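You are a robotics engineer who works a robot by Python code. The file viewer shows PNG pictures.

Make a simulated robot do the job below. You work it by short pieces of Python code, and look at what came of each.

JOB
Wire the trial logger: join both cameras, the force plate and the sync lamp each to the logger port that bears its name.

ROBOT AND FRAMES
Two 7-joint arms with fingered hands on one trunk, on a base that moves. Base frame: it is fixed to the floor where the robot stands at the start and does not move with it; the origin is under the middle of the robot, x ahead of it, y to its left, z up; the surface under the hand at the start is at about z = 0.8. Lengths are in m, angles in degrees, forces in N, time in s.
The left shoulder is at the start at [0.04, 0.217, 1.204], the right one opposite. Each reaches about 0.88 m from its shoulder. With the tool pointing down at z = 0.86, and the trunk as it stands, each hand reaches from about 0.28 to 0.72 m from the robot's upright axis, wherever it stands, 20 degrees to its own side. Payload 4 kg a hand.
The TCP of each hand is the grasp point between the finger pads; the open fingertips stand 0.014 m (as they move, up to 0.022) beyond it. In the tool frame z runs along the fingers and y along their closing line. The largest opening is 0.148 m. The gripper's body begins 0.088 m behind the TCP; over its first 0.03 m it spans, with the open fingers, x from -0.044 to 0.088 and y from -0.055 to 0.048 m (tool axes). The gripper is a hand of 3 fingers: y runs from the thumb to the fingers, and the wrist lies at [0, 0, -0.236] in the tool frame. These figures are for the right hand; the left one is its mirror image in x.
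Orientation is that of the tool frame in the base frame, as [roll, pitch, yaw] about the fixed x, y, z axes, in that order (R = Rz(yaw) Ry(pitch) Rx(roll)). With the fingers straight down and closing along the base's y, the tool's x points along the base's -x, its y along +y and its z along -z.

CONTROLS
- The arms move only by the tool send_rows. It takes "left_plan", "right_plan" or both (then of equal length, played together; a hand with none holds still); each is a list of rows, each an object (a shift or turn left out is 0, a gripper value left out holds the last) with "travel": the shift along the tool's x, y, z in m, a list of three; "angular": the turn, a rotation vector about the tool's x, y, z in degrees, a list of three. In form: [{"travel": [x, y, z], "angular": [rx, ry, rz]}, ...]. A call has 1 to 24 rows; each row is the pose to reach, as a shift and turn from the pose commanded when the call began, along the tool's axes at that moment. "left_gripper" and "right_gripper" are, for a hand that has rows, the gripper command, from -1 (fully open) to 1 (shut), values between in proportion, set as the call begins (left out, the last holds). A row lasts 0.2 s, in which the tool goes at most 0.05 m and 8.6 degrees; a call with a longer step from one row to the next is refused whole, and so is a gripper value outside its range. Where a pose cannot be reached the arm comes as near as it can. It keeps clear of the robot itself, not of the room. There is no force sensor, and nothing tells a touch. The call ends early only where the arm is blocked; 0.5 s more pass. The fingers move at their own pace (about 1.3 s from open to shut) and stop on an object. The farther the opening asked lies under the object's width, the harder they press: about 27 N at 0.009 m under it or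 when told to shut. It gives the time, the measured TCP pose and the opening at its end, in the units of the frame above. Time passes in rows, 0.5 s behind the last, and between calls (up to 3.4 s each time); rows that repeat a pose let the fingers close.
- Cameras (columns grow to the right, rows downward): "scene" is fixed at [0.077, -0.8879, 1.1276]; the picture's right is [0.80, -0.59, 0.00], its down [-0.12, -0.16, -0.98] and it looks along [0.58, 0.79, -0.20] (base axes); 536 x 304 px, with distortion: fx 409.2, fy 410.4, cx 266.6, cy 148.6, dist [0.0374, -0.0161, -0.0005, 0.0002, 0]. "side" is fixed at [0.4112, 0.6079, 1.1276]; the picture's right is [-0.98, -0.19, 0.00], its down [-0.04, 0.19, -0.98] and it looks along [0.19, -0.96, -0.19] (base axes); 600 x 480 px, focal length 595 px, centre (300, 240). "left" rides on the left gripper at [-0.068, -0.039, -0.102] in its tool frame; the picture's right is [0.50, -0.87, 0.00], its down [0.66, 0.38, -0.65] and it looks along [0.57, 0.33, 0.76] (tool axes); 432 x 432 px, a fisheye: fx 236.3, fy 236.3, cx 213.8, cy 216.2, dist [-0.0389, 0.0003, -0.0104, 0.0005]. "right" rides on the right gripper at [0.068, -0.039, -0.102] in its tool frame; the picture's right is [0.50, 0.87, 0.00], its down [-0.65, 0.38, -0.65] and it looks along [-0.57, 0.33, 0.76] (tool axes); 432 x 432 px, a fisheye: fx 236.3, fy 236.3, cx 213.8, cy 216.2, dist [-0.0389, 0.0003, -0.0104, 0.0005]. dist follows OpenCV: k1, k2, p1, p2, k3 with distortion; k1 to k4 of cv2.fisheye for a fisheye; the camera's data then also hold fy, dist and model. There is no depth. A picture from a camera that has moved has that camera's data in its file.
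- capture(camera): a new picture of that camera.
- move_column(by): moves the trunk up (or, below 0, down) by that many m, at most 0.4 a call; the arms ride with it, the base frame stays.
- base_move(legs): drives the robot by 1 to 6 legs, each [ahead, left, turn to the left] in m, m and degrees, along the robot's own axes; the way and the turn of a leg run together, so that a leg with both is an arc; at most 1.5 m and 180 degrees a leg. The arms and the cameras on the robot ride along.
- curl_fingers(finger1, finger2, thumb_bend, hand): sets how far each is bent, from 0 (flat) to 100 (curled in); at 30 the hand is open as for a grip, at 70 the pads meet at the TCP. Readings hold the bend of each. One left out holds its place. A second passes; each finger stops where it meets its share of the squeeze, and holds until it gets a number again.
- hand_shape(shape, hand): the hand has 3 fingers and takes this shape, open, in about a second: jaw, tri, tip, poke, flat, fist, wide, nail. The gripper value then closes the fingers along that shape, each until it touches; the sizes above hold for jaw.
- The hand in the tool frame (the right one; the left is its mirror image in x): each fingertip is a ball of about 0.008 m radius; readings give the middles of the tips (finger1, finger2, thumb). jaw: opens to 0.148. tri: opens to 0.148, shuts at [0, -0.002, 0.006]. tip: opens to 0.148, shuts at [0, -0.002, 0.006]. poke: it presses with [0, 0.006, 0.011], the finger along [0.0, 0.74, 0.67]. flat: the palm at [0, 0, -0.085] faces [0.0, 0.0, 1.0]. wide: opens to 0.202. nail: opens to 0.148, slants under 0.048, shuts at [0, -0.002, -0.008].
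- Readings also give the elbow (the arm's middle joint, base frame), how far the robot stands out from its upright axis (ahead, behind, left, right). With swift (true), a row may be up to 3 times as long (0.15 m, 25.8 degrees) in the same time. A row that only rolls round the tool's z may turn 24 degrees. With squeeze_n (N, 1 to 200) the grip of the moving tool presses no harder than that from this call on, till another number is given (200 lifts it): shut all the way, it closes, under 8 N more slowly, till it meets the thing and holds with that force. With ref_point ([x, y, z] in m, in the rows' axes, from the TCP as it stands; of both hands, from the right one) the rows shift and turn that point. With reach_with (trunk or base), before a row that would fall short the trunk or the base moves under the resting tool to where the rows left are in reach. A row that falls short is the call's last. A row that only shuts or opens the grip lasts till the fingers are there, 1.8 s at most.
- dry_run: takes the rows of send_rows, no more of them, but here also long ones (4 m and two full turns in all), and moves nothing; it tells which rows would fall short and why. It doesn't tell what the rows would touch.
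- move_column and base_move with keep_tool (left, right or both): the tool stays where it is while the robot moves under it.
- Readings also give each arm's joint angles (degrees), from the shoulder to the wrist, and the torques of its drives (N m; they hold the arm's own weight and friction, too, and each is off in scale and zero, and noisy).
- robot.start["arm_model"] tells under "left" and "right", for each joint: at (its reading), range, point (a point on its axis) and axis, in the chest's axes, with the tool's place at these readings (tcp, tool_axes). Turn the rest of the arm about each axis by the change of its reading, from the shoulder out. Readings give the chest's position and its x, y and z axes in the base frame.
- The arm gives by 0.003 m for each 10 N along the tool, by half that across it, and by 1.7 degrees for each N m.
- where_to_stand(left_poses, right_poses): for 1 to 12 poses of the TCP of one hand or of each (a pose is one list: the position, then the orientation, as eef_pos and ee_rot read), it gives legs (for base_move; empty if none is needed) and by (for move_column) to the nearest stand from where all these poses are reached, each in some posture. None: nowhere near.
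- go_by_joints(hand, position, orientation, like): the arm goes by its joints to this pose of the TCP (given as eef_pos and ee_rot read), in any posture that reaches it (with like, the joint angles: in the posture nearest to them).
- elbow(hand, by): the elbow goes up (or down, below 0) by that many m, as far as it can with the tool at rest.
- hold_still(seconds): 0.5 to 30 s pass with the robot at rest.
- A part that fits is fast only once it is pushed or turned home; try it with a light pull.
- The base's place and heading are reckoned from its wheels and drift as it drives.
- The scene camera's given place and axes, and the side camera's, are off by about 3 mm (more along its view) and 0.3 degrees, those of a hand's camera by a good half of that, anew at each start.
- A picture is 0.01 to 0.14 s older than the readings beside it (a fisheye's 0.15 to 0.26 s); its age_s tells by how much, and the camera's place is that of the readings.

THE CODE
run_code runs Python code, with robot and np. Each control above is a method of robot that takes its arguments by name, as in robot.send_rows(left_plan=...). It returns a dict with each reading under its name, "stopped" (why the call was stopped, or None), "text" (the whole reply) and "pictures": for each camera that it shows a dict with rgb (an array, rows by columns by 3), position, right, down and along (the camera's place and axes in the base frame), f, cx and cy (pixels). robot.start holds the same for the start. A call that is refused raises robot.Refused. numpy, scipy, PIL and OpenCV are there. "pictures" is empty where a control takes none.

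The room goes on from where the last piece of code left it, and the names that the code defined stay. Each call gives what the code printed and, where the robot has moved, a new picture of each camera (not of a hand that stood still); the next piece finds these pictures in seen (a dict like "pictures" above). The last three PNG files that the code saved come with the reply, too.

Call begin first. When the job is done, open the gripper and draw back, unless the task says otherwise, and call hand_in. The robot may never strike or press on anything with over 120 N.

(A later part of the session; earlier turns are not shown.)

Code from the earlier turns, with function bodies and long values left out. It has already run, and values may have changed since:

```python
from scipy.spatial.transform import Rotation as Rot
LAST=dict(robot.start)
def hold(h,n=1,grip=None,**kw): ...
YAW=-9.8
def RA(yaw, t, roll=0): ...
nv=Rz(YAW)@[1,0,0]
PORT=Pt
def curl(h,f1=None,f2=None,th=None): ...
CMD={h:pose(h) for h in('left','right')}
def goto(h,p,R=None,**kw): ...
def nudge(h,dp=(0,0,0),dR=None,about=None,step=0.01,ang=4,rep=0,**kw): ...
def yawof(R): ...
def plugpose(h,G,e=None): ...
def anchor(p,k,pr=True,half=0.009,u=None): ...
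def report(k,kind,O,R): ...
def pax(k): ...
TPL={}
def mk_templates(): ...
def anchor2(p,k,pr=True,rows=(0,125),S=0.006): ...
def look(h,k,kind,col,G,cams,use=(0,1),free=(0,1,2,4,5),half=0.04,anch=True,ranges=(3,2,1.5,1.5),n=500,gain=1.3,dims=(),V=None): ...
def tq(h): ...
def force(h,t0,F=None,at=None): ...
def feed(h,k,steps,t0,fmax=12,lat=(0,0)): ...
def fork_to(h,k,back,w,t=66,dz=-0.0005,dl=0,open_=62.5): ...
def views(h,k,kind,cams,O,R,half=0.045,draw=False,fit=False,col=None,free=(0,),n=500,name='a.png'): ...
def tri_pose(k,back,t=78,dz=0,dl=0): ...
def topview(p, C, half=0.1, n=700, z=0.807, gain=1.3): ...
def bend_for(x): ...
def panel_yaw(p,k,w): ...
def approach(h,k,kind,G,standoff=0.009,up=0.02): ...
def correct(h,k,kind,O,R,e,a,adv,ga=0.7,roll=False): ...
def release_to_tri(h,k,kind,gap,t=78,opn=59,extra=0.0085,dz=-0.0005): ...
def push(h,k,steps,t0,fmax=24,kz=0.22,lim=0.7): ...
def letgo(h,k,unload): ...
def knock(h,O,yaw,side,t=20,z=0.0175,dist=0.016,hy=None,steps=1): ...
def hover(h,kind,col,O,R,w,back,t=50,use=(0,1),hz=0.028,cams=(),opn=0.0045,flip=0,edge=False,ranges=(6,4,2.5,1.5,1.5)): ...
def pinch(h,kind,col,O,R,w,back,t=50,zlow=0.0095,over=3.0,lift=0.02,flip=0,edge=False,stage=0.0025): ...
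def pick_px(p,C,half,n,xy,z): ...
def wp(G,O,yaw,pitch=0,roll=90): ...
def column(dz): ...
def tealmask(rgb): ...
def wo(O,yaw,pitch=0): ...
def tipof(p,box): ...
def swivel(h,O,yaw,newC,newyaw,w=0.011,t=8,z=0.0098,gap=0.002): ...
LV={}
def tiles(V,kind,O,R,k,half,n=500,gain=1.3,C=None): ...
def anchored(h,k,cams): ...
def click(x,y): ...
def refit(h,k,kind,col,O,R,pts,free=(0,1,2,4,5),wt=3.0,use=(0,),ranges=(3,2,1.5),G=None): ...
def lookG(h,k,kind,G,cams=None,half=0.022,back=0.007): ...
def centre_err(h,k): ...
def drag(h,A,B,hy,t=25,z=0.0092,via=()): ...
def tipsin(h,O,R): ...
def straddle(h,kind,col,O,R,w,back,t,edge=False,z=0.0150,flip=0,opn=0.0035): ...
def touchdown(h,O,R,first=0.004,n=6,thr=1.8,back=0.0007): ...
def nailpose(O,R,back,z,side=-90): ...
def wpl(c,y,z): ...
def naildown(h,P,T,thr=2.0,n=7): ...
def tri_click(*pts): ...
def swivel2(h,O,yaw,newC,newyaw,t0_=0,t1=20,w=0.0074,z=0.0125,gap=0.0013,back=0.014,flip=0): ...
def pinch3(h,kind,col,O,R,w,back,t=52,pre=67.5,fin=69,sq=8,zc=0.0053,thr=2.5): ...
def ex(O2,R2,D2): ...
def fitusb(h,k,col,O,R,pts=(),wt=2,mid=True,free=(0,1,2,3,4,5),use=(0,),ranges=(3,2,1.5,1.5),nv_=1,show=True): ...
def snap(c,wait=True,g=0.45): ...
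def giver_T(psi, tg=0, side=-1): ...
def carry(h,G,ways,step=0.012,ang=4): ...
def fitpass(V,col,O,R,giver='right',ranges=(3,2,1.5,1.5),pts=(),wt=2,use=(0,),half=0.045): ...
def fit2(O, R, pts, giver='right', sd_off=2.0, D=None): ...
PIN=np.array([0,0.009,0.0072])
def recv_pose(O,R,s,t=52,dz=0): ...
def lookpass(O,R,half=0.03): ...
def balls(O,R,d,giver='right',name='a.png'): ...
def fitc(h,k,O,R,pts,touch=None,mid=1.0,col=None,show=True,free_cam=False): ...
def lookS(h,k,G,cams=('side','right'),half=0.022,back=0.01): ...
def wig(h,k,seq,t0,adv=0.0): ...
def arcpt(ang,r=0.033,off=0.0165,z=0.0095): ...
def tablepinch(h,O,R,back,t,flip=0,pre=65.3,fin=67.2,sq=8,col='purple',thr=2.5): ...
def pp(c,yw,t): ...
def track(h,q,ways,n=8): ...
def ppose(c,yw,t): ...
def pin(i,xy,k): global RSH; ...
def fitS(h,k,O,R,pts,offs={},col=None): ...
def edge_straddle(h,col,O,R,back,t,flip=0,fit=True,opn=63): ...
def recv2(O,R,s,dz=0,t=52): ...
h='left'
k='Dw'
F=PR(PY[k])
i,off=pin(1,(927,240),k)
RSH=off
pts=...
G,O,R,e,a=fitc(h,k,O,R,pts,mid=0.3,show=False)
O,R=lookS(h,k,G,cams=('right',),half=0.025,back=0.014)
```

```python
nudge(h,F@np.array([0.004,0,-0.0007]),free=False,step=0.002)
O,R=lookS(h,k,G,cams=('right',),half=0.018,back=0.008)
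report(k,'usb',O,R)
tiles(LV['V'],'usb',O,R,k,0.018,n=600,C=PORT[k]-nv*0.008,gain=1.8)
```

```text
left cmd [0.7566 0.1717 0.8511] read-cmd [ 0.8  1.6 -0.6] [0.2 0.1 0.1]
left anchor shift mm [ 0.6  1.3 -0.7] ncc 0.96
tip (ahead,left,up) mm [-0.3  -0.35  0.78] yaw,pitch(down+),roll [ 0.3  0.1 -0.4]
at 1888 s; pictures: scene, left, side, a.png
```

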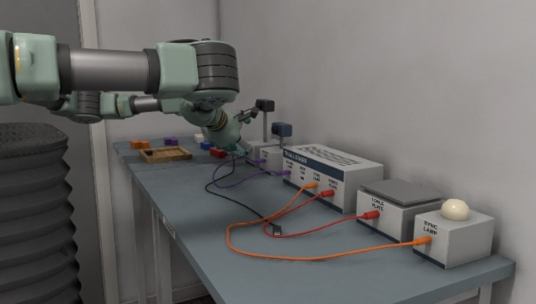

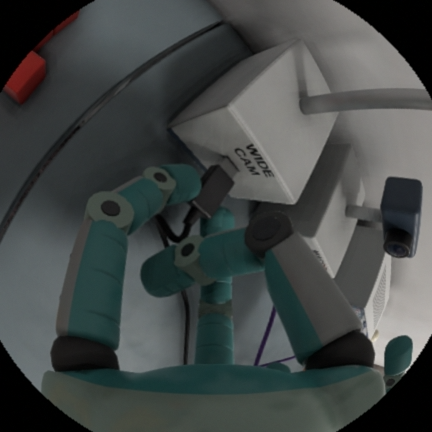

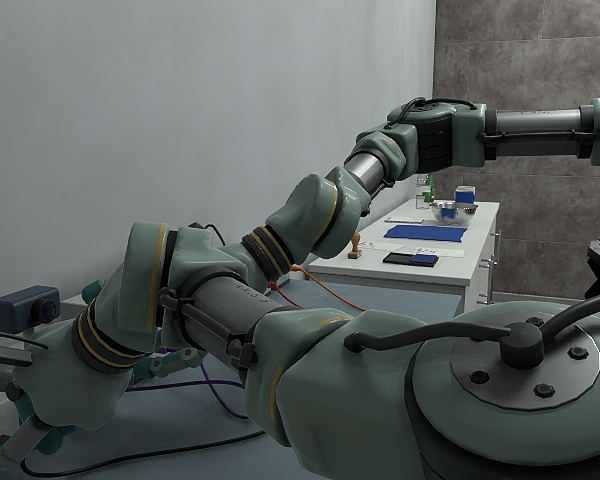

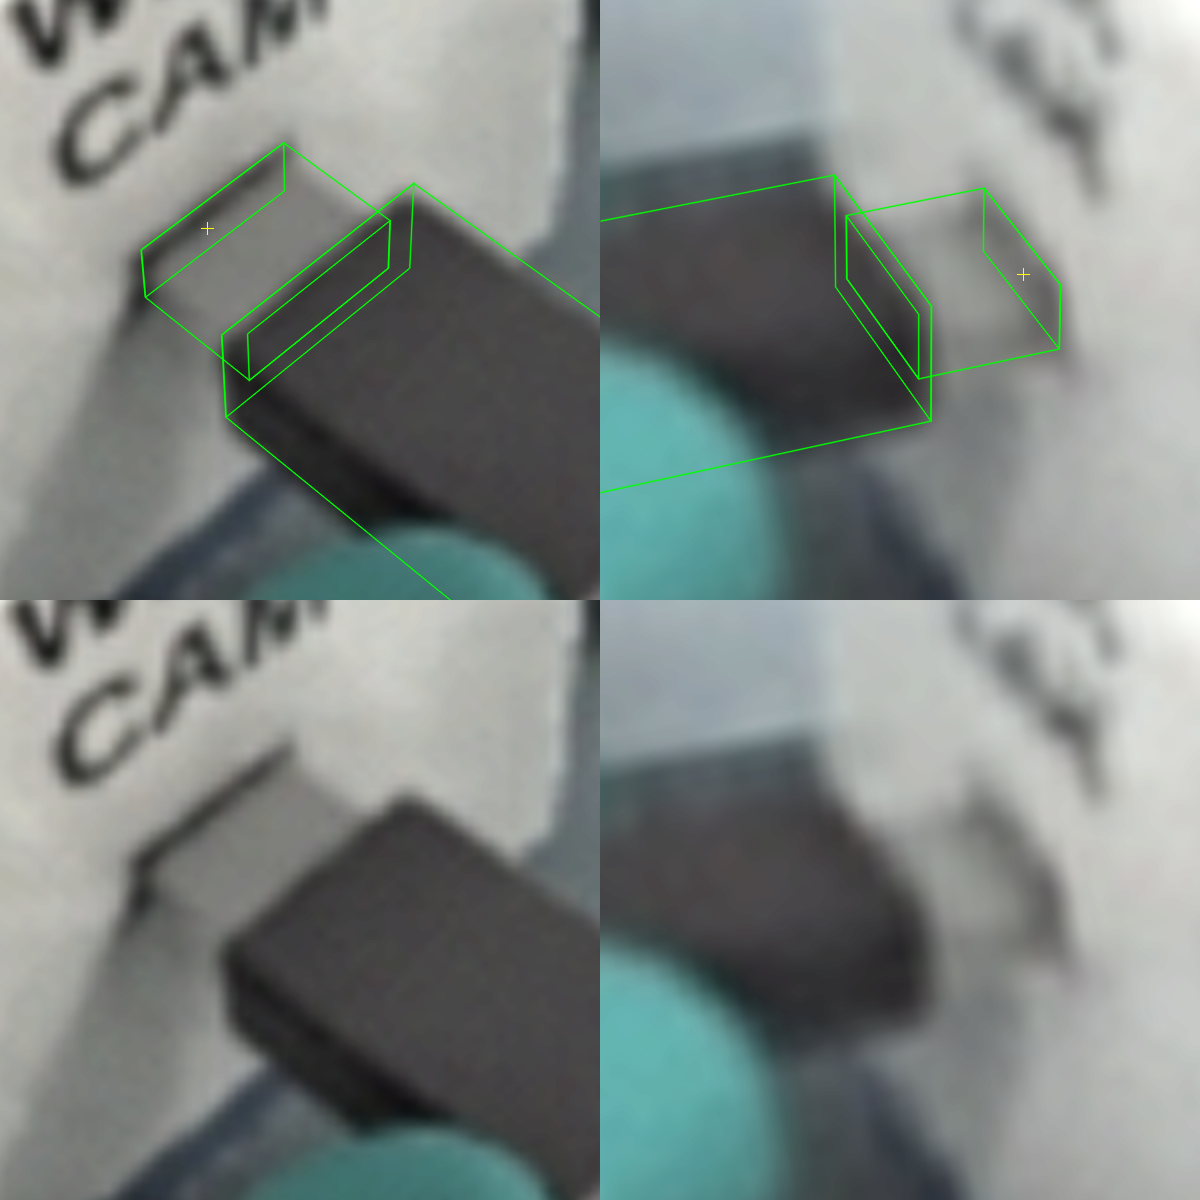

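```python
t0=tq(h)
feed(h,k,[1.0,1.2,1.2],t0,fmax=5.5)
O,R=lookS(h,k,G,cams=('right',),half=0.018,back=0.008)
report(k,'usb',O,R)
tiles(LV['V'],'usb',O,R,k,0.018,n=600,C=PORT[k]-nv*0.008,gain=1.8)
```

```text
fed 1.0 F [-0.8  0.  -0. ] read-cmd [-0.   1.1 -0.6] [65.0, 65.0, 100.0]
fed 2.2 F [-3.2 -0.   0.8] read-cmd [ 0.1  1.  -1.1] [65.0, 65.0, 100.0]
fed 3.4 F [-4.3  0.   1.1] read-cmd [ 0.6 -1.1  0.2] [65.0, 65.0, 100.0]
left anchor shift mm [-0.   1.8 -1.5] ncc 0.96
tip (ahead,left,up) mm [ 2.44 -0.81  0.11] yaw,pitch(down+),roll [ 0.3  0.1 -0.3]
at 1890 s; pictures: scene, side, a.png
```

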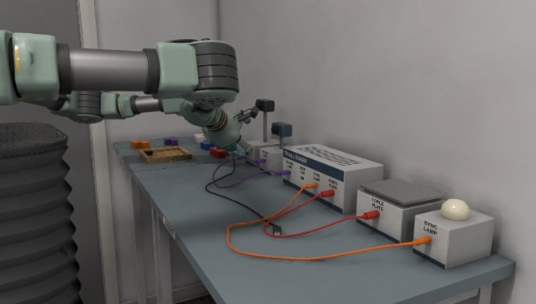

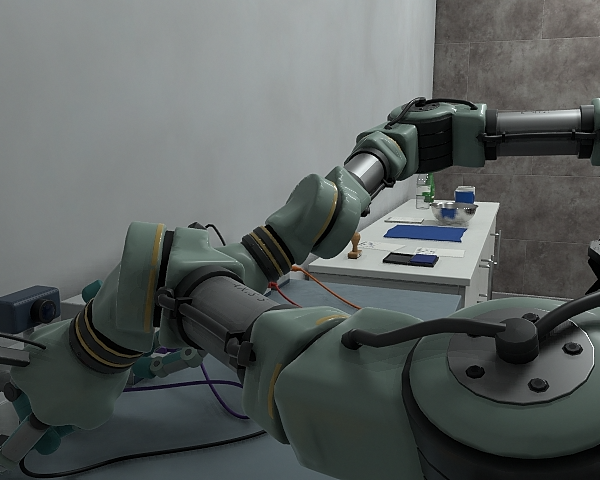

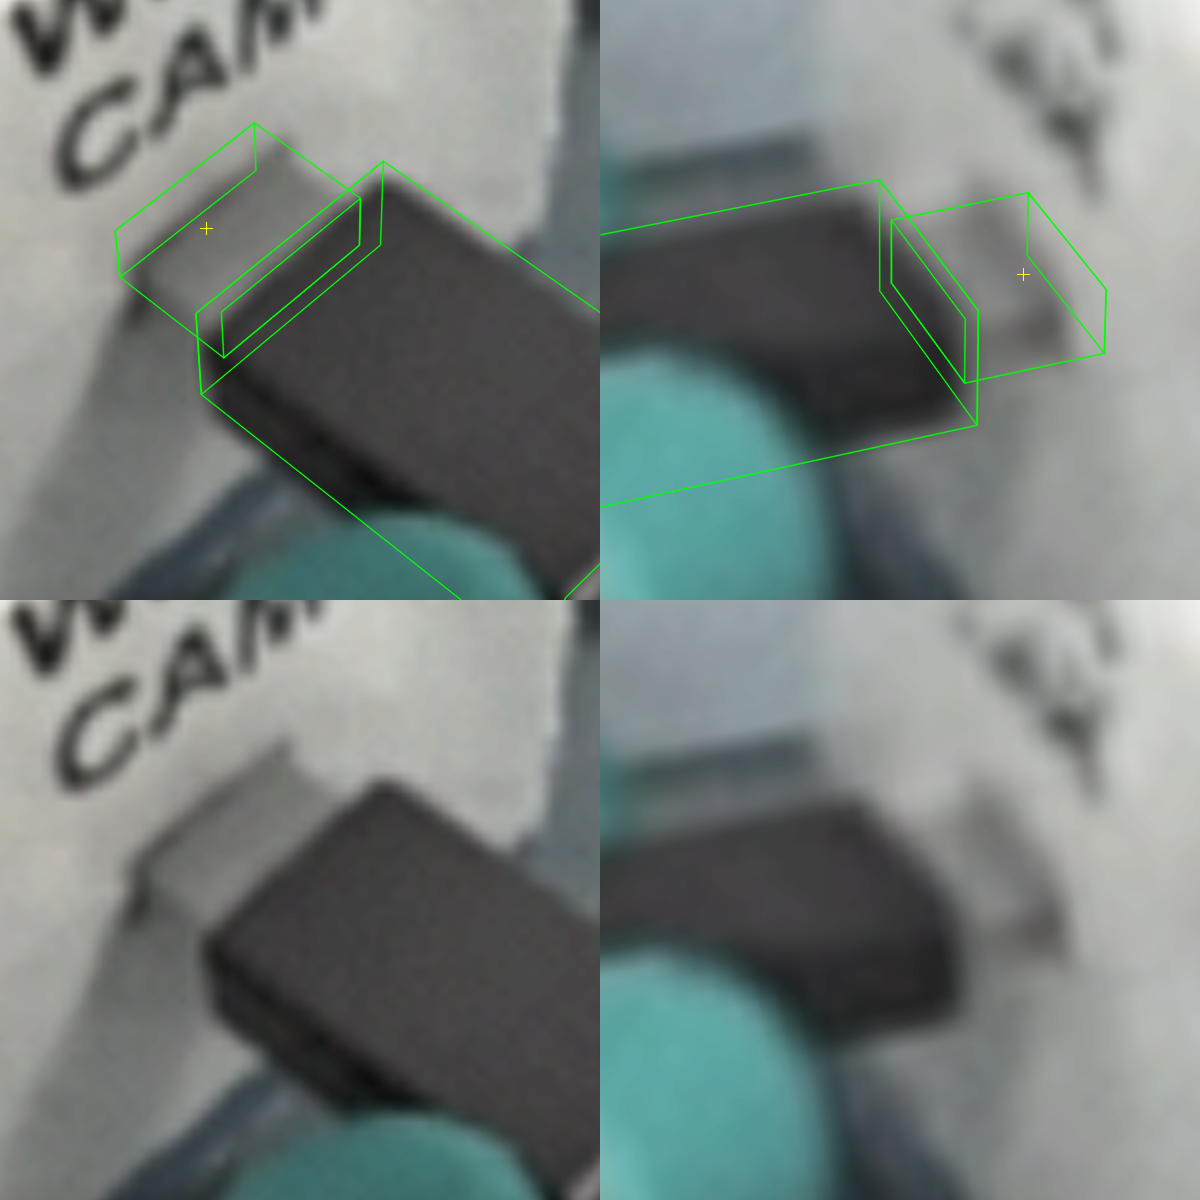

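```python
wig(h,k,[(0,2.5)],t0,adv=0.9)
feed(h,k,[1.0],t0,fmax=8,lat=(0.3,0.1))
wig(h,k,[(2,-2.0),(2,2.0)],t0,adv=0.7)
O,R=lookS(h,k,G,cams=('right',),half=0.018,back=0.008)
tiles(LV['V'],'usb',PORT[k]-nv*0.006,F,k,0.025,n=600,C=PORT[k]-nv*0.016,gain=1.8)
```

```text
x 2.5 F [-3.9 -0.   0.4] read-cmd [-1.  -0.3 -0.2] [65.0, 65.0, 100.0]
fed 1.0 F [-5.4 -0.3  0.3] read-cmd [-0.6  0.  -0. ] [65.0, 65.0, 100.0]
z -2.0 F [-5.6 -0.6  0.3] read-cmd [-0.2  0.6  0.9] [65.0, 65.0, 100.0]
z 2.0 F [-7.2 -0.3  0.8] read-cmd [-0.9 -0.2  0.5] [65.0, 65.0, 100.0]
left anchor shift mm [-0.4  1.2 -1.1] ncc 0.96
at 1894 s; pictures: scene, side, a.png
```

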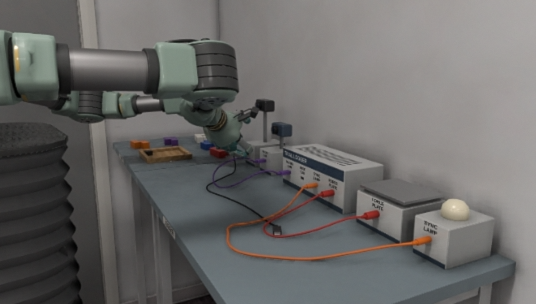

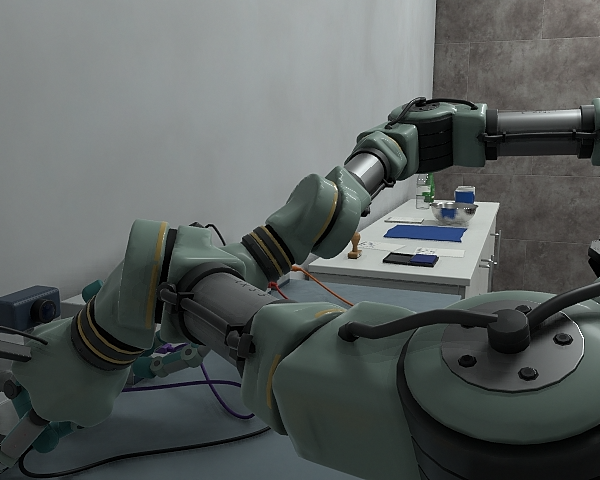

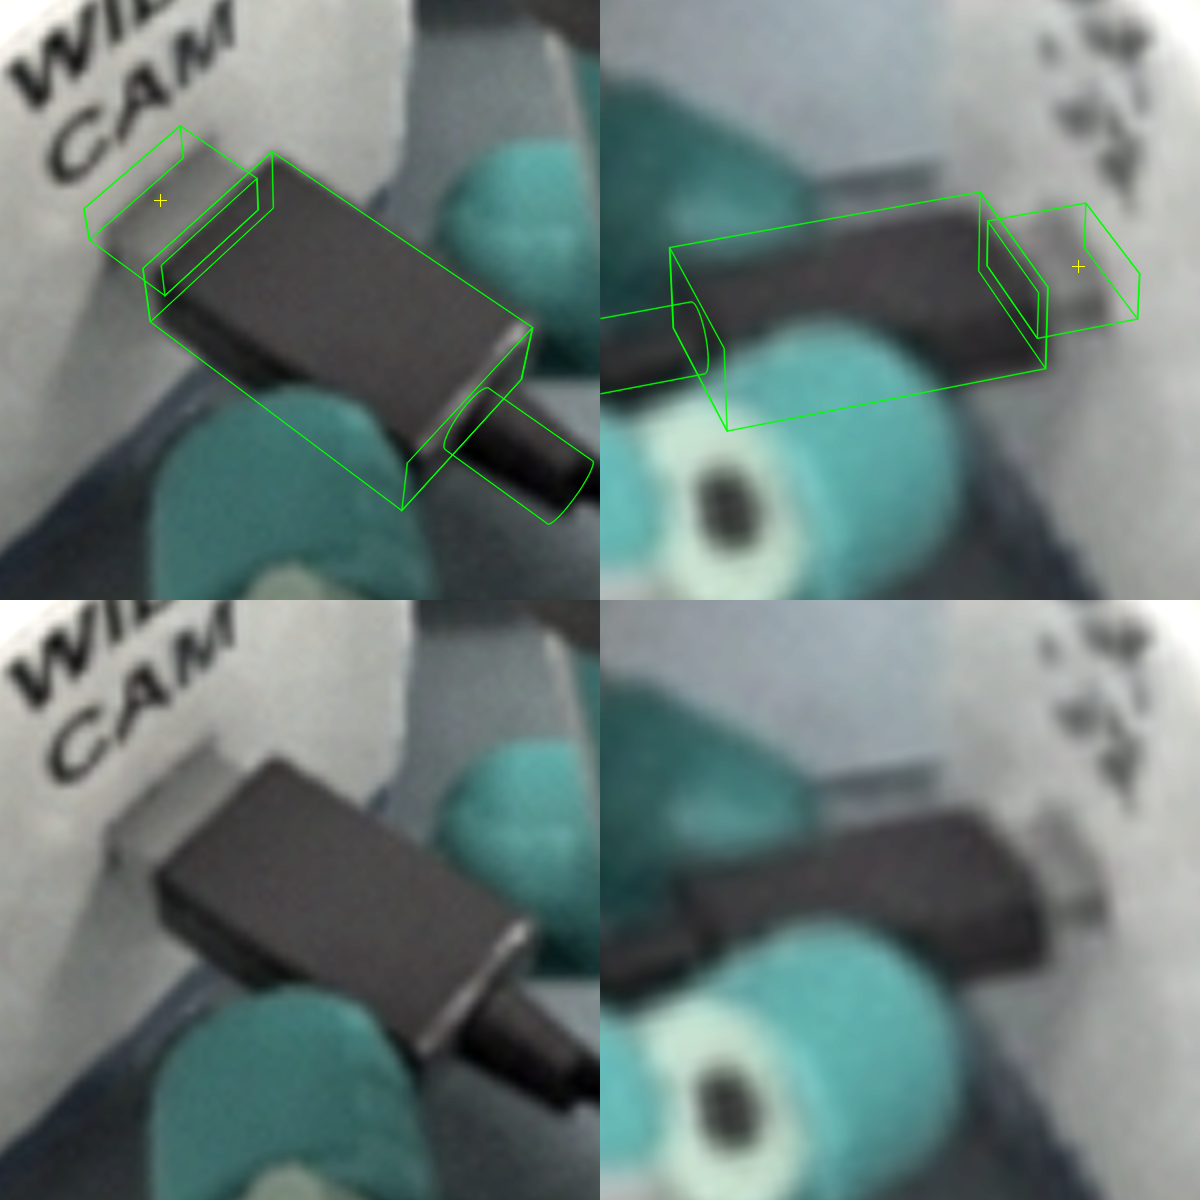

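```python
feed(h,k,[1.0],t0,fmax=10,lat=(0.5,0.2))
wig(h,k,[(2,-2.0),(0,-2.0),(0,2.0)],t0,adv=0.6)
O,R=lookS(h,k,G,cams=('right',),half=0.018,back=0.008)
tiles(LV['V'],'usb',PORT[k]-nv*0.0055,F,k,0.025,n=600,C=PORT[k]-nv*0.016,gain=1.8)
```

```text
fed 1.0 F [-7.7 -0.4  0.5] read-cmd [-1.5 -0.2  0.2] [65.0, 65.0, 100.0]
z -2.0 F [-6.6 -0.5  0.4] read-cmd [-1.4  0.8 -0.7] [65.0, 65.0, 100.0]
x -2.0 F [-2.8 -0.3  0.1] read-cmd [-1.2  0.8  0.4] [65.0, 65.0, 100.0]
x 2.0 F [-2.8 -0.3  1.7] read-cmd [ 0.3  1.7 -1.3] [66.0, 64.0, 100.0]
left anchor shift mm [ 0.6  1.7 -1. ] ncc 0.94
at 1897 s; pictures: scene, left, side, a.png
```

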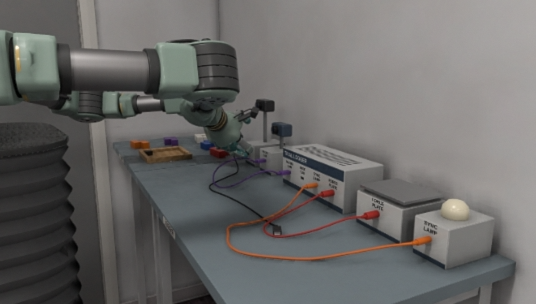

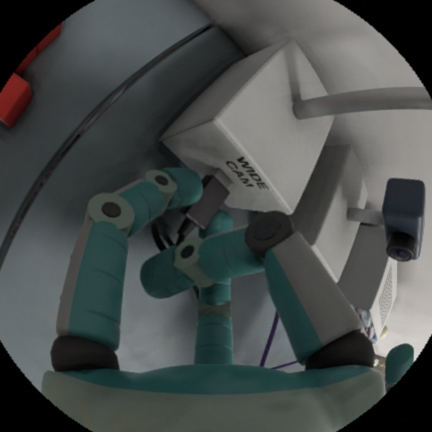

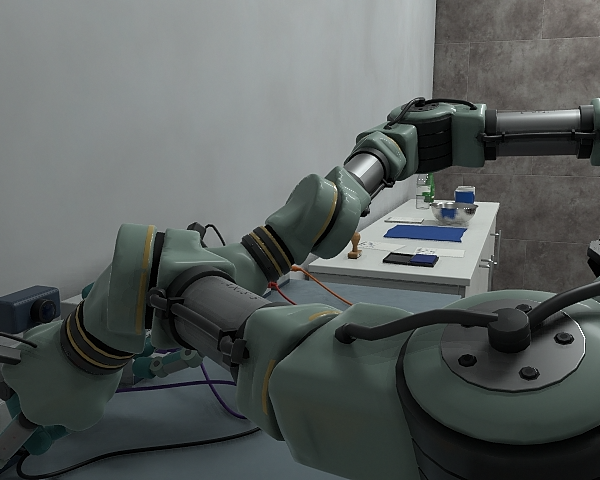

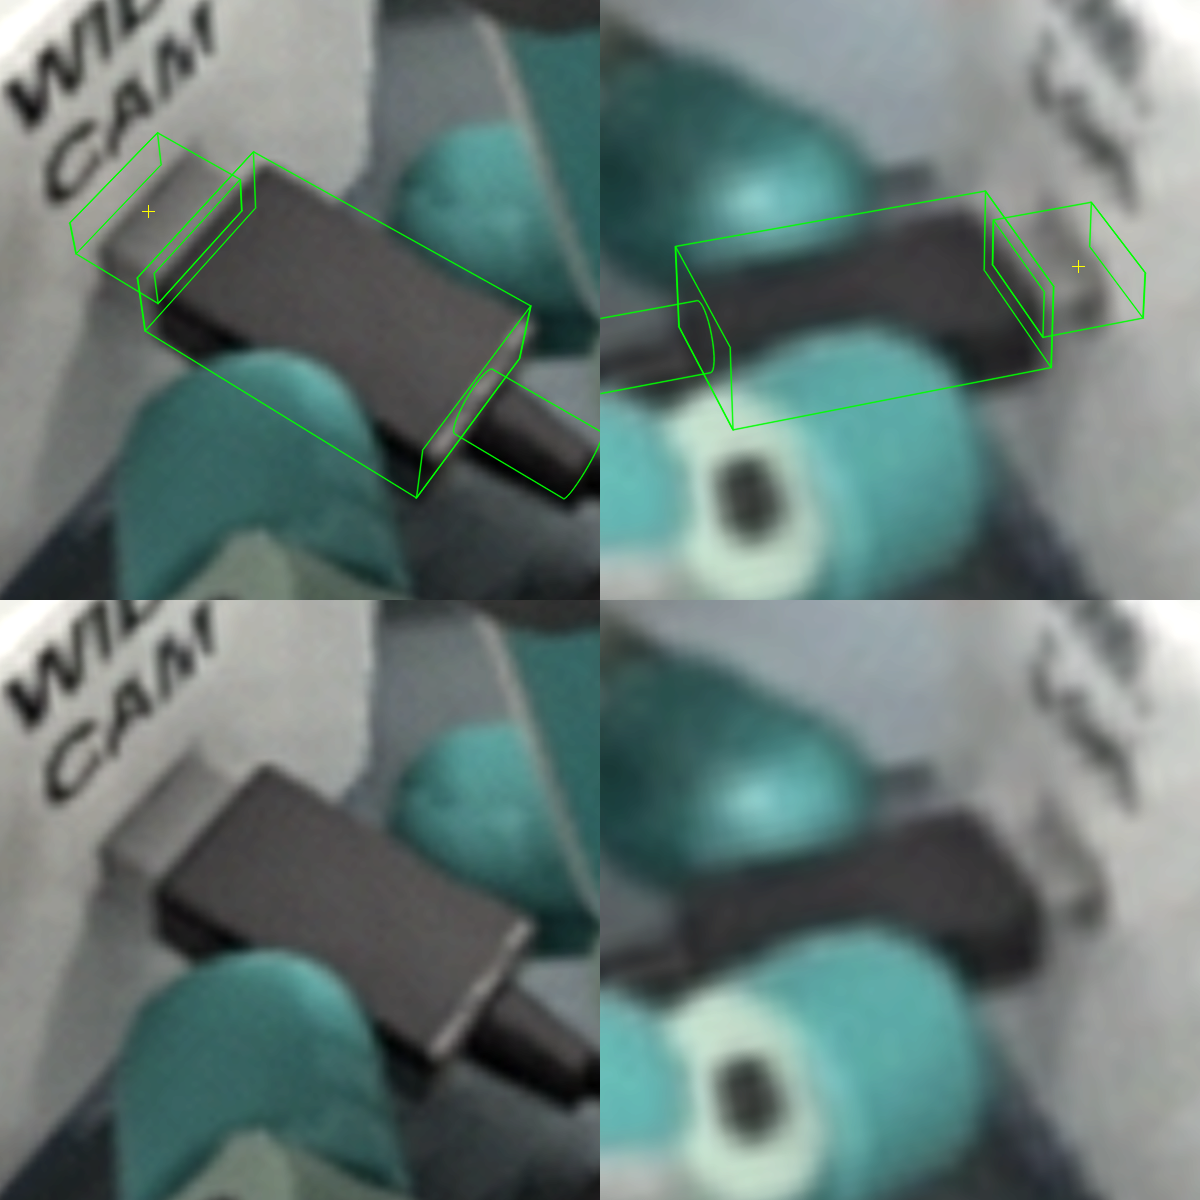

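```python
pts=[((154,292),(0,8,4)),((268,160),(0,-8,4)),((159,340),(0,8,-4)),((436,464),(-27.5,8,4)),((536,326),(-27.5,-8,4)),((425,505),(-27.5,8,-4)),((968,205),(0,8,4)),((1043,298),(0,-8,4)),((1040,375),(0,-8,-4)),((678,290),(-27.5,8,4))]
G,O,R,e,a=fitc(h,k,PORT[k]-nv*0.007,F,pts,mid=0.3,show=True)
P,T=LV['V'][0]['tcp']; print(np.round((P+np.array(LAST['left_fingertips'][:2])@T.T-O)@R*1000,1), force(h,t0,F))
```

```text
res px [ 0.2 -0.2  0.  -0.4  0.4 -0.4 -0.8  0.2  0.3  0.7 -0.7  0.2  0.3 -0.3  0.1  0.   0.5 -0.5 -0.4  0.8] pinch in plug [-13.3  -0.2  -0.7] sd [0.2 0.3 0.3 1.9 1.3 0.8]
tip (ahead,left,up) mm [ 2.66 -0.34 -0.47] yaw,pitch(down+),roll [ 0.9 -4.1 -1.7]
[[-12.4  14.    0.3]
 [-14.2 -14.5  -1.7]] [ 0.7843 -0.3379  0.6816]
at 1897 s; pictures: a.png
```

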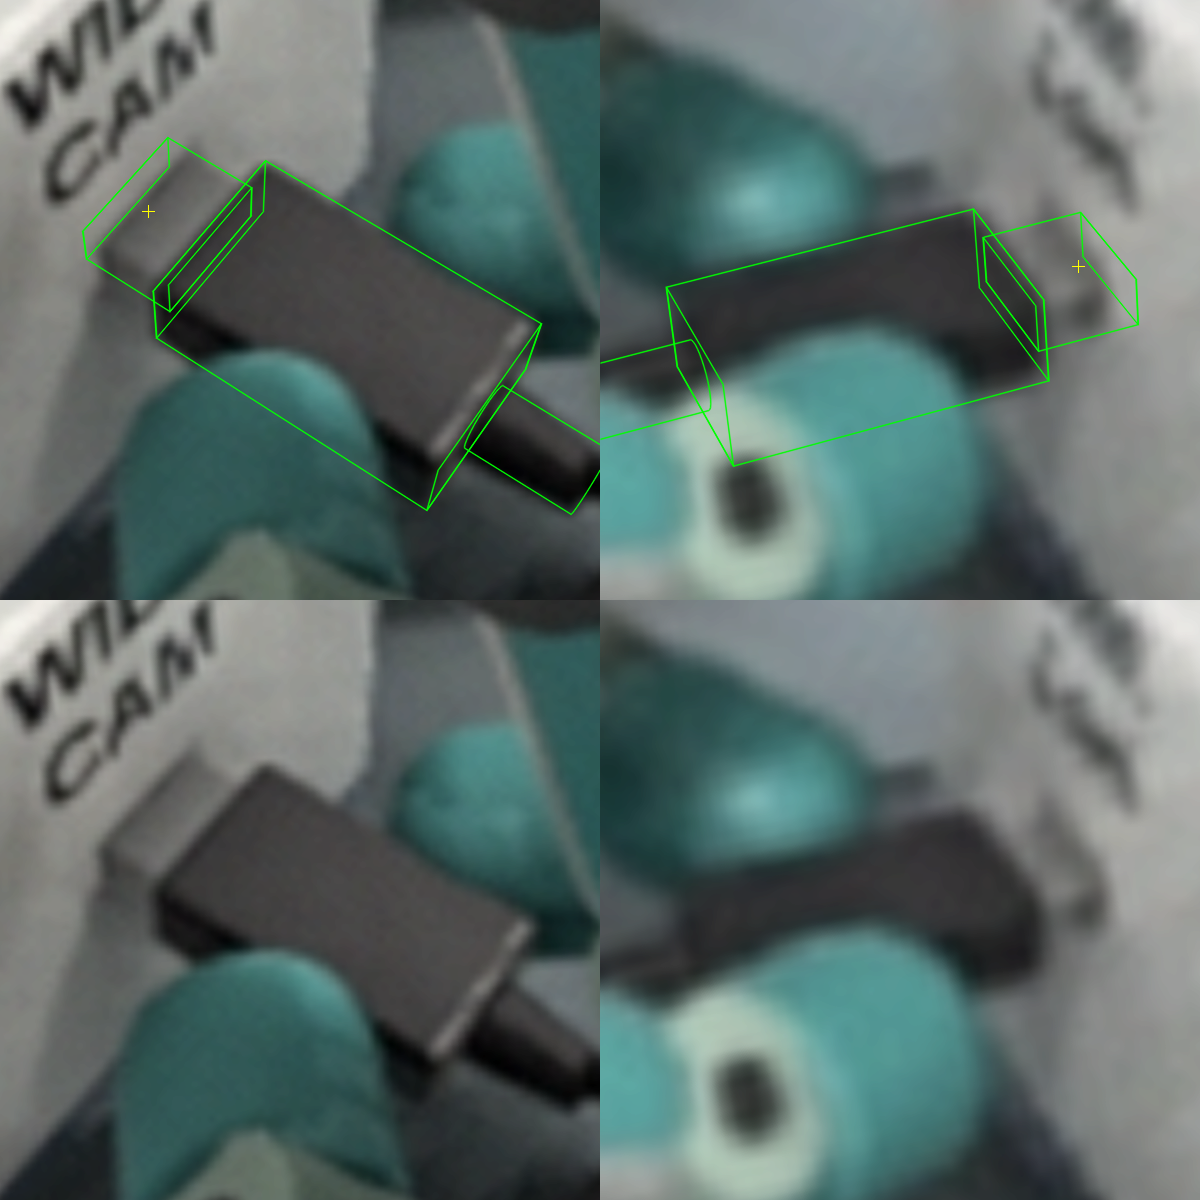

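```python
feed(h,k,[0.7],t0,fmax=10,lat=(0,0.4))
curl(h,64,63); curl(h,62,62)
O,R=lookS(h,k,G,cams=('right',),half=0.018,back=0.008)
tiles(LV['V'],'usb',PORT[k]-nv*0.0063,F,k,0.03,n=600,C=PORT[k]-nv*0.02,gain=1.8)
```

```text
fed 0.7 F [-0.2  0.6  0.4] read-cmd [-0.1  1.5 -2.2] [66.0, 64.0, 100.0]
bend [64.0, 64.0, 100.0] tips [[-0.0147, 0.0109, 0.0068], [0.0169, 0.0064, 0.0084], [-0.0002, 0.028, -0.0382]] w 0.0359
bend [62.0, 62.0, 100.0] tips [[-0.0199, 0.0102, 0.0064], [0.0195, 0.0112, 0.006], [0.0002, 0.0289, -0.0387]] w 0.0367
left anchor shift mm [ 0.2  1.5 -1. ] ncc 0.94
at 1900 s; pictures: scene, side, a.png
```

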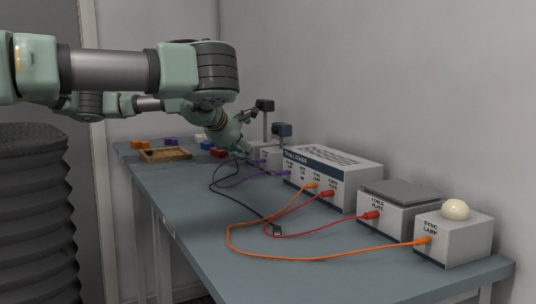

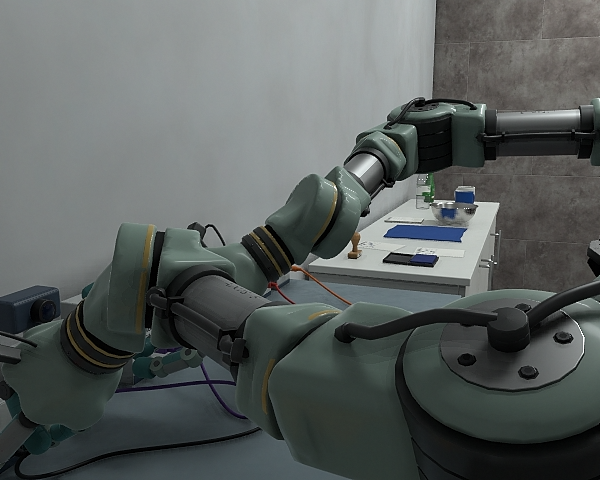

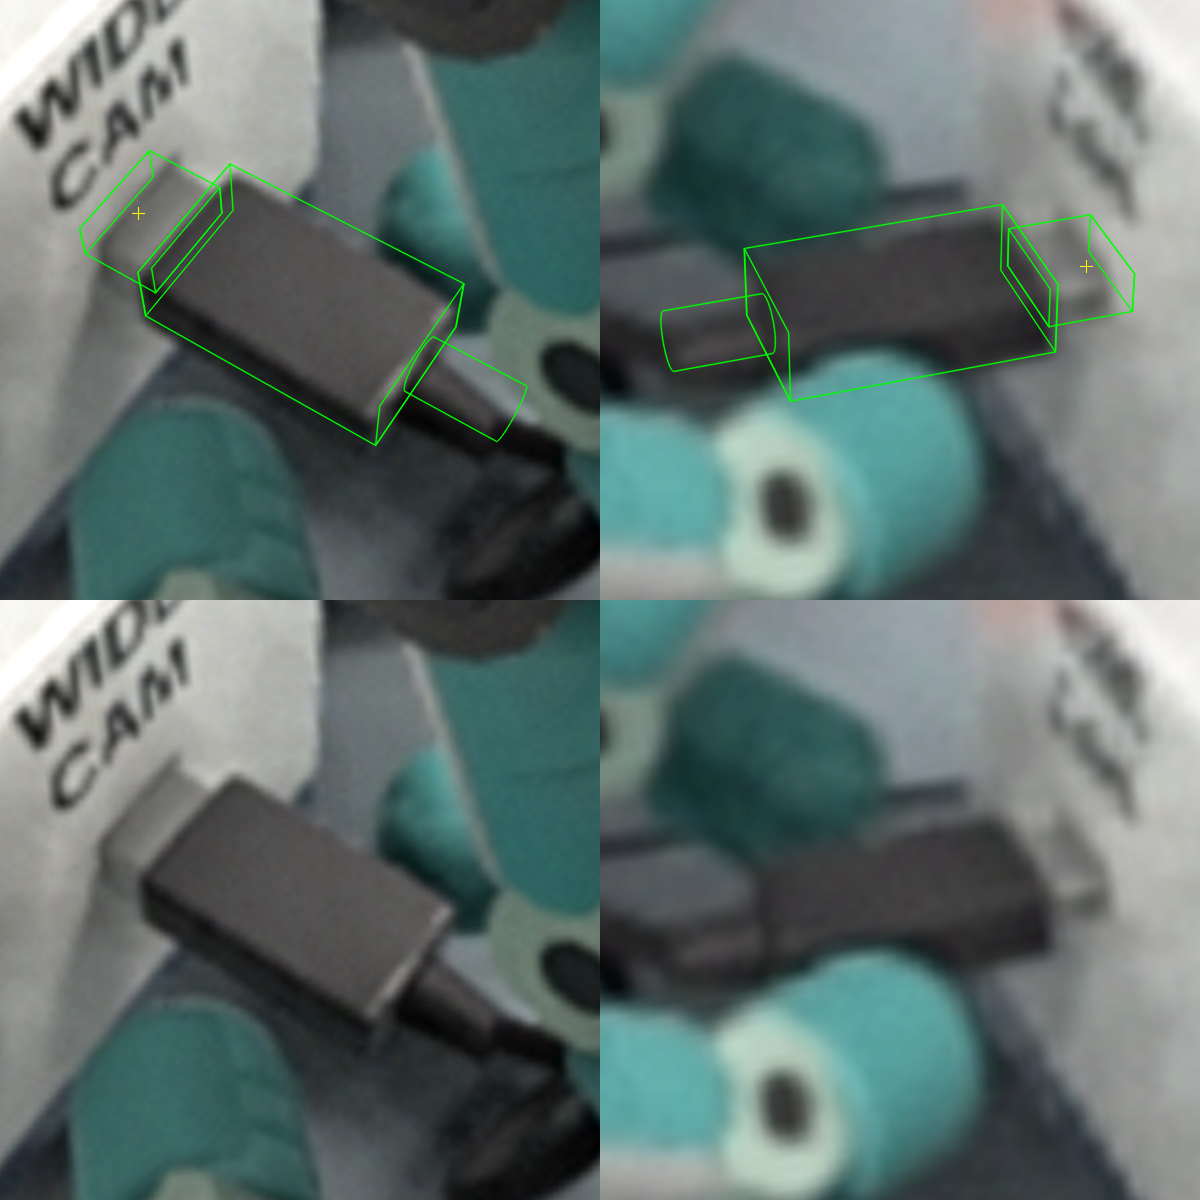

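```python
pts=[((140,283),(0,8,4)),((236,172),(0,-8,4)),((146,322),(0,8,-4)),((371,420),(-27.5,8,4)),((455,308),(-27.5,-8,4)),((1000,214),(0,8,4)),((1052,290),(0,-8,4)),((1052,352),(0,-8,-4)),((755,275),(-27.5,8,4))]
_,O,R,e,a=fitc(h,k,PORT[k]-nv*0.007,F,pts,mid=0.0,show=False)
P,T=LV['V'][0]['tcp']; c=(P+T@PIN-O)@R; print('PIN in plug',c*1000)
tgt=np.array([-0.0225,0,-0.0025]); nudge(h,R@(tgt-c),Rot.from_rotvec(F[:,2]*np.radians(1.0)).as_matrix(),about=P+T@PIN,free=False,step=0.003)
lookS(h,k,G,cams=('right',),half=0.018,back=0.008)
P,T=LV['V'][0]['tcp']; c=(P+T@PIN-O)@R; print('PIN in plug',c*1000, tipsin(h,O,R))
tiles(LV['V'],'usb',O,R,k,0.03,n=600,C=PORT[k]-nv*0.024,gain=1.8)
```

```text
res px [ 0.2 -0.2  0.  -0.5  0.4 -0.2 -1.6  0.1  0.2  0.9  0.3 -0.   0.2  0.1  0.7 -0.2 -0.5  1. ] pinch in plug [-16.3   1.7  -0.4] sd [0.2 0.3 0.4 1.9 1.3 0.7]
tip (ahead,left,up) mm [ 2.64 -0.25 -0.68] yaw,pitch(down+),roll [-1.5 -3.7 -2.4]
PIN in plug [-14.4153   1.2526  -0.0775]
left cmd [0.7588 0.1714 0.8487] read-cmd [0.2 0.6 0.1] [ 0.1 -0.2 -0.2]
left anchor shift mm [-0.   1.1 -0.8] ncc 0.96
PIN in plug [-22.5505  -0.8794  -1.6734] [[-22.2, 17.9, 1.7], [-26.2, -20.9, -4.3]]
at 1902 s; pictures: scene, left, side, a.png
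```

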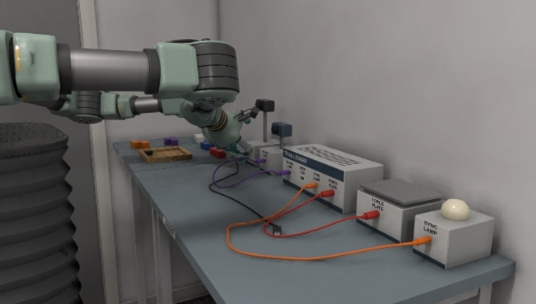

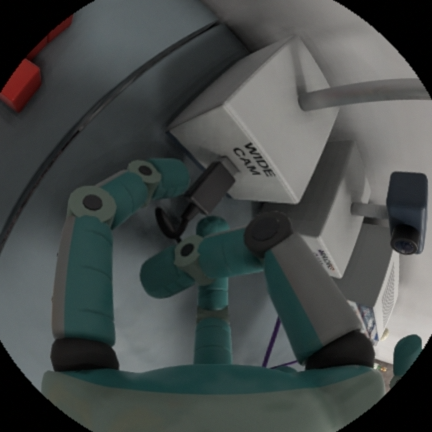

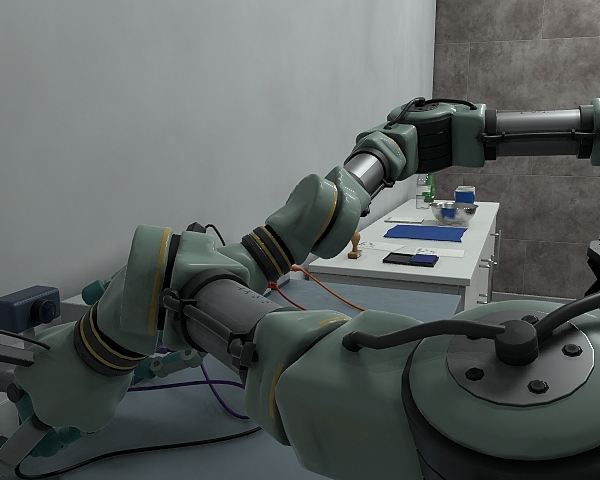

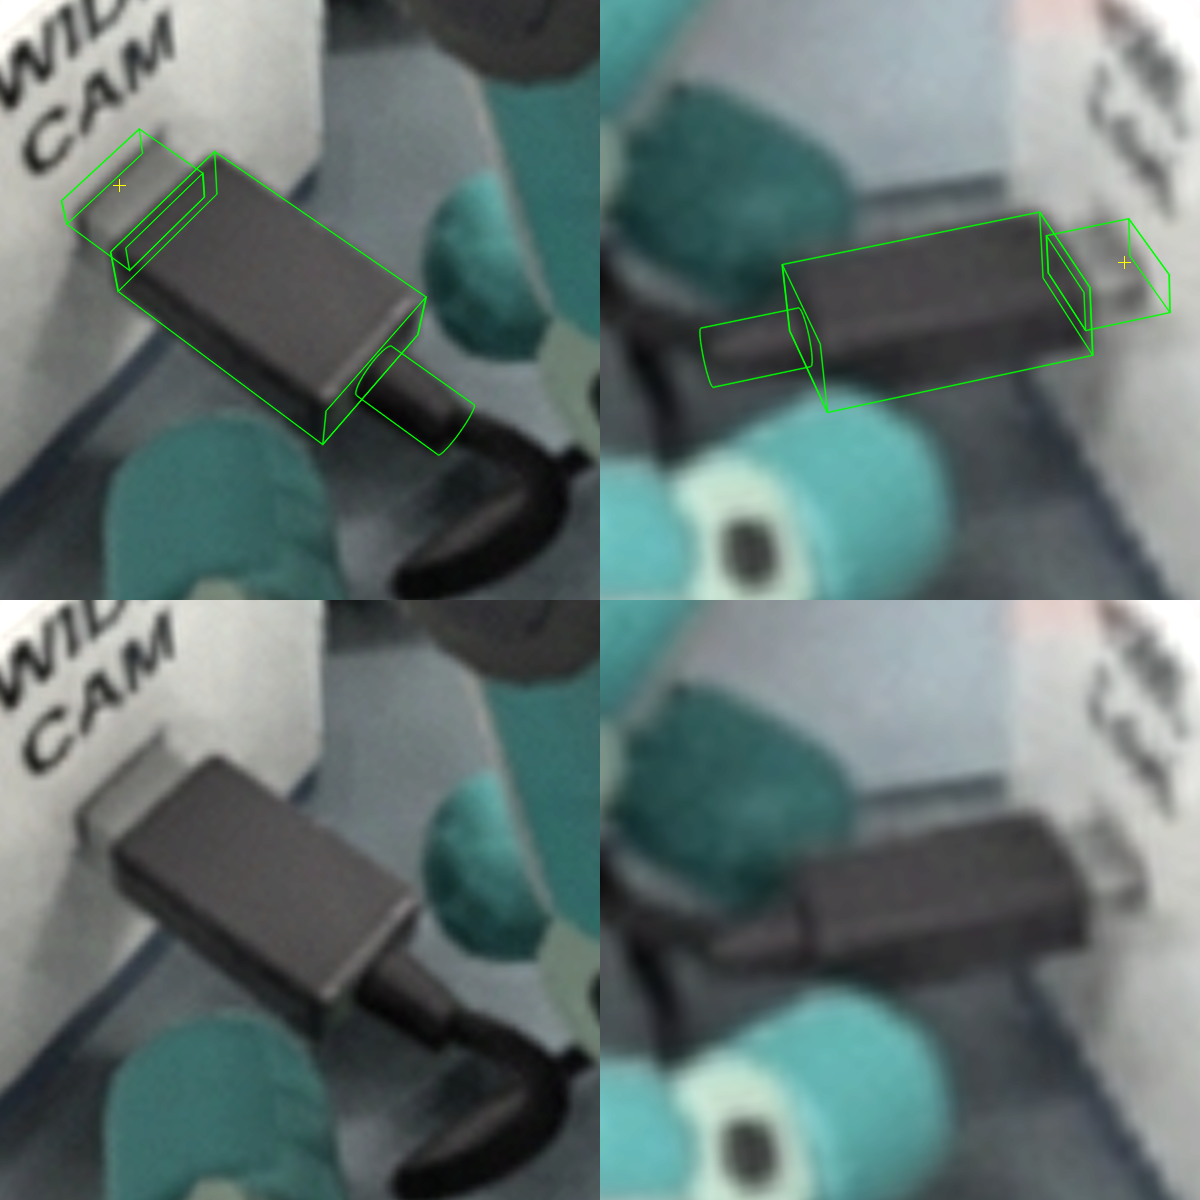

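```python
Pc,Tc=CMD[h]; Tn=RA(YAW-1,52,-1); dR=Tn@Tc.T; print(np.degrees(Rot.from_matrix(dR).as_rotvec())@F)
nudge(h,R@np.array([0.0003,0.0007,-0.0003]),dR,about=Pc+Tc@PIN,free=False,step=0.003,ang=3)
lookS(h,k,G,cams=('right',),half=0.018,back=0.008)
P,T=LV['V'][0]['tcp']; c=(P+T@PIN-O)@R; print('PIN in plug',c*1000, np.round((P+np.array(LAST['left_fingertips'][:2])@T.T-O)@R*1000,1))
tiles(LV['V'],'usb',O,R,k,0.03,n=600,C=PORT[k]-nv*0.024,gain=1.8)
```

```text
[-7.5109 -5.4611  4.2929]
left cmd [0.7585 0.1737 0.8485] read-cmd [0.8 1.1 1.5] [-0.  -0.1  0. ]
left anchor shift mm [ 0.8  1.3 -0.6] ncc 0.97
PIN in plug [-21.2713   0.4616  -1.4705] [[-22.9  20.4  -1.4]
 [-23.4 -19.   -2.8]]
at 1904 s; pictures: scene, left, side, a.png
```

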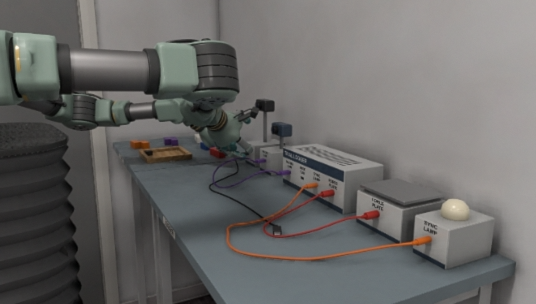

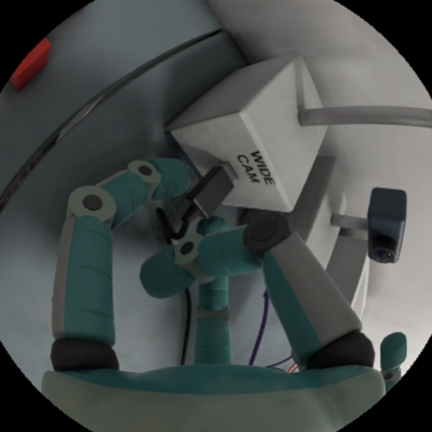

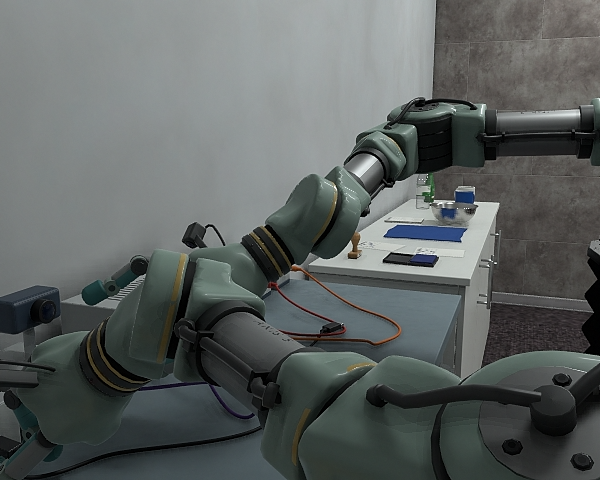

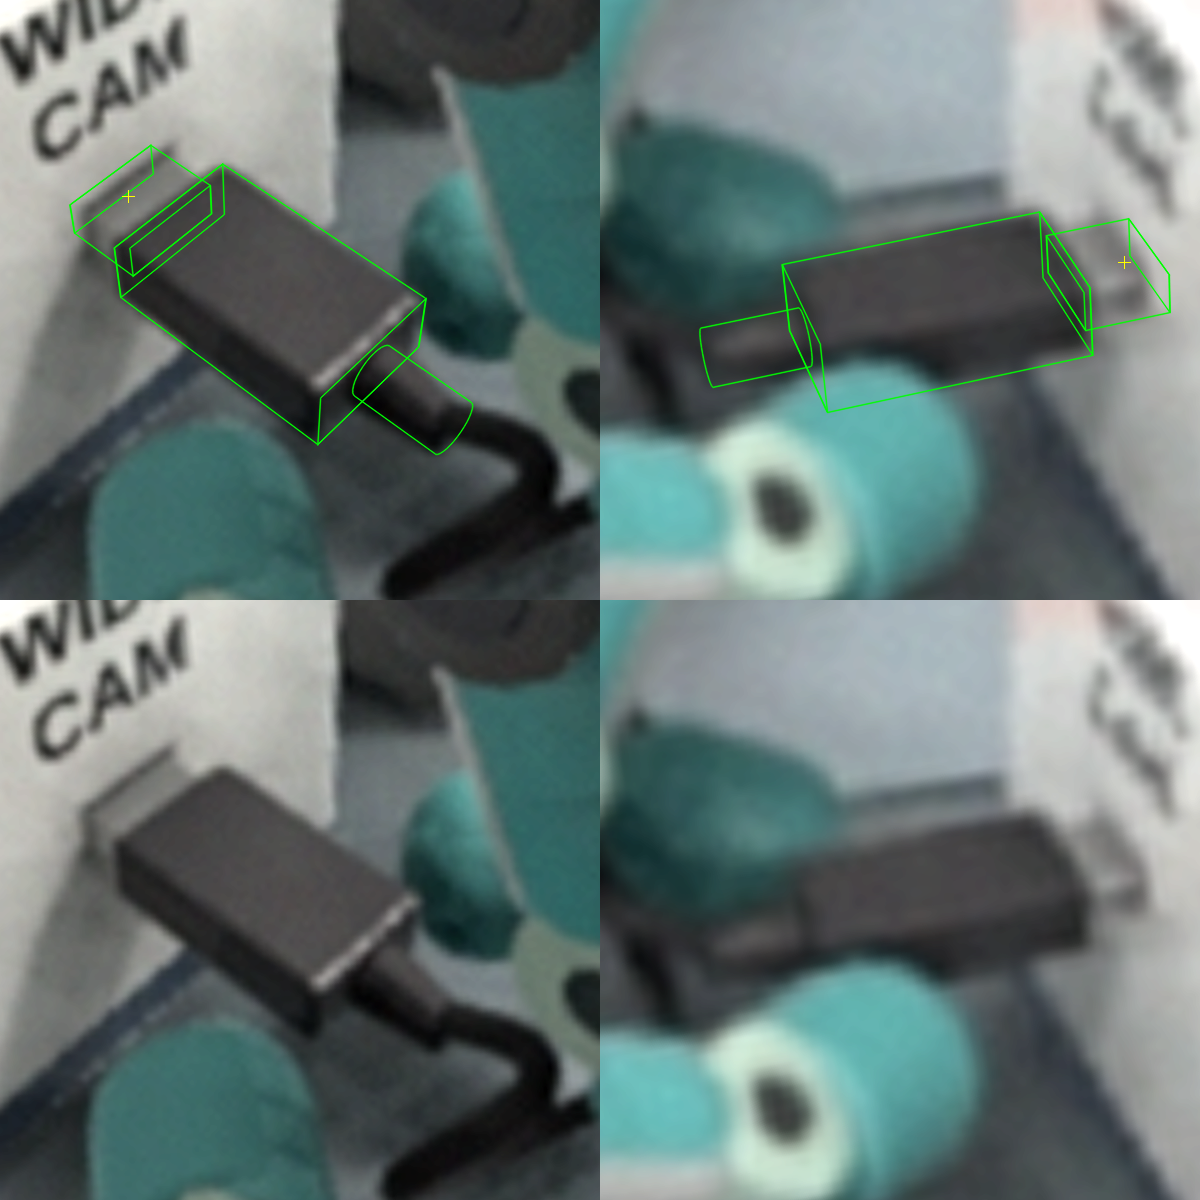

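```python
nudge(h,F@np.array([0.001,-0.0003,-0.0003]),free=False,pr=False)
hold(h,1,squeeze_n=20); t0=tq(h)
curl(h,64,64); curl(h,67.5,67.5); print(force(h,t0,F))
feed(h,k,[1.0,1.2],t0,fmax=8,lat=(0,0.4))
lookS(h,k,G,cams=('right',),half=0.018,back=0.008)
tiles(LV['V'],'usb',PORT[k]-nv*0.006,F,k,0.03,n=600,C=PORT[k]-nv*0.02,gain=1.8)
```

```text
bend [64.0, 64.0, 100.0] tips [[-0.0164, 0.0089, 0.0061], [0.0177, 0.0108, 0.0064], [0.0002, 0.0296, -0.039]] w 0.0364
bend [66.0, 66.0, 100.0] tips [[-0.0138, 0.0074, 0.0068], [0.015, 0.0071, 0.007], [0.0002, 0.0296, -0.039]] w 0.0372
[-5.2985  0.0917  0.6212]
fed 1.0 F [-6.6  0.4  0.5] read-cmd [-2.3  1.3 -0. ] [66.0, 66.0, 100.0]
fed 2.2 F [-8.4  0.2  0.3] read-cmd [-2.1  1.3 -1.2] [66.0, 65.0, 100.0]
left anchor shift mm [-0.3  1.1 -1.4] ncc 0.96
at 1908 s; pictures: scene, side, a.png
```

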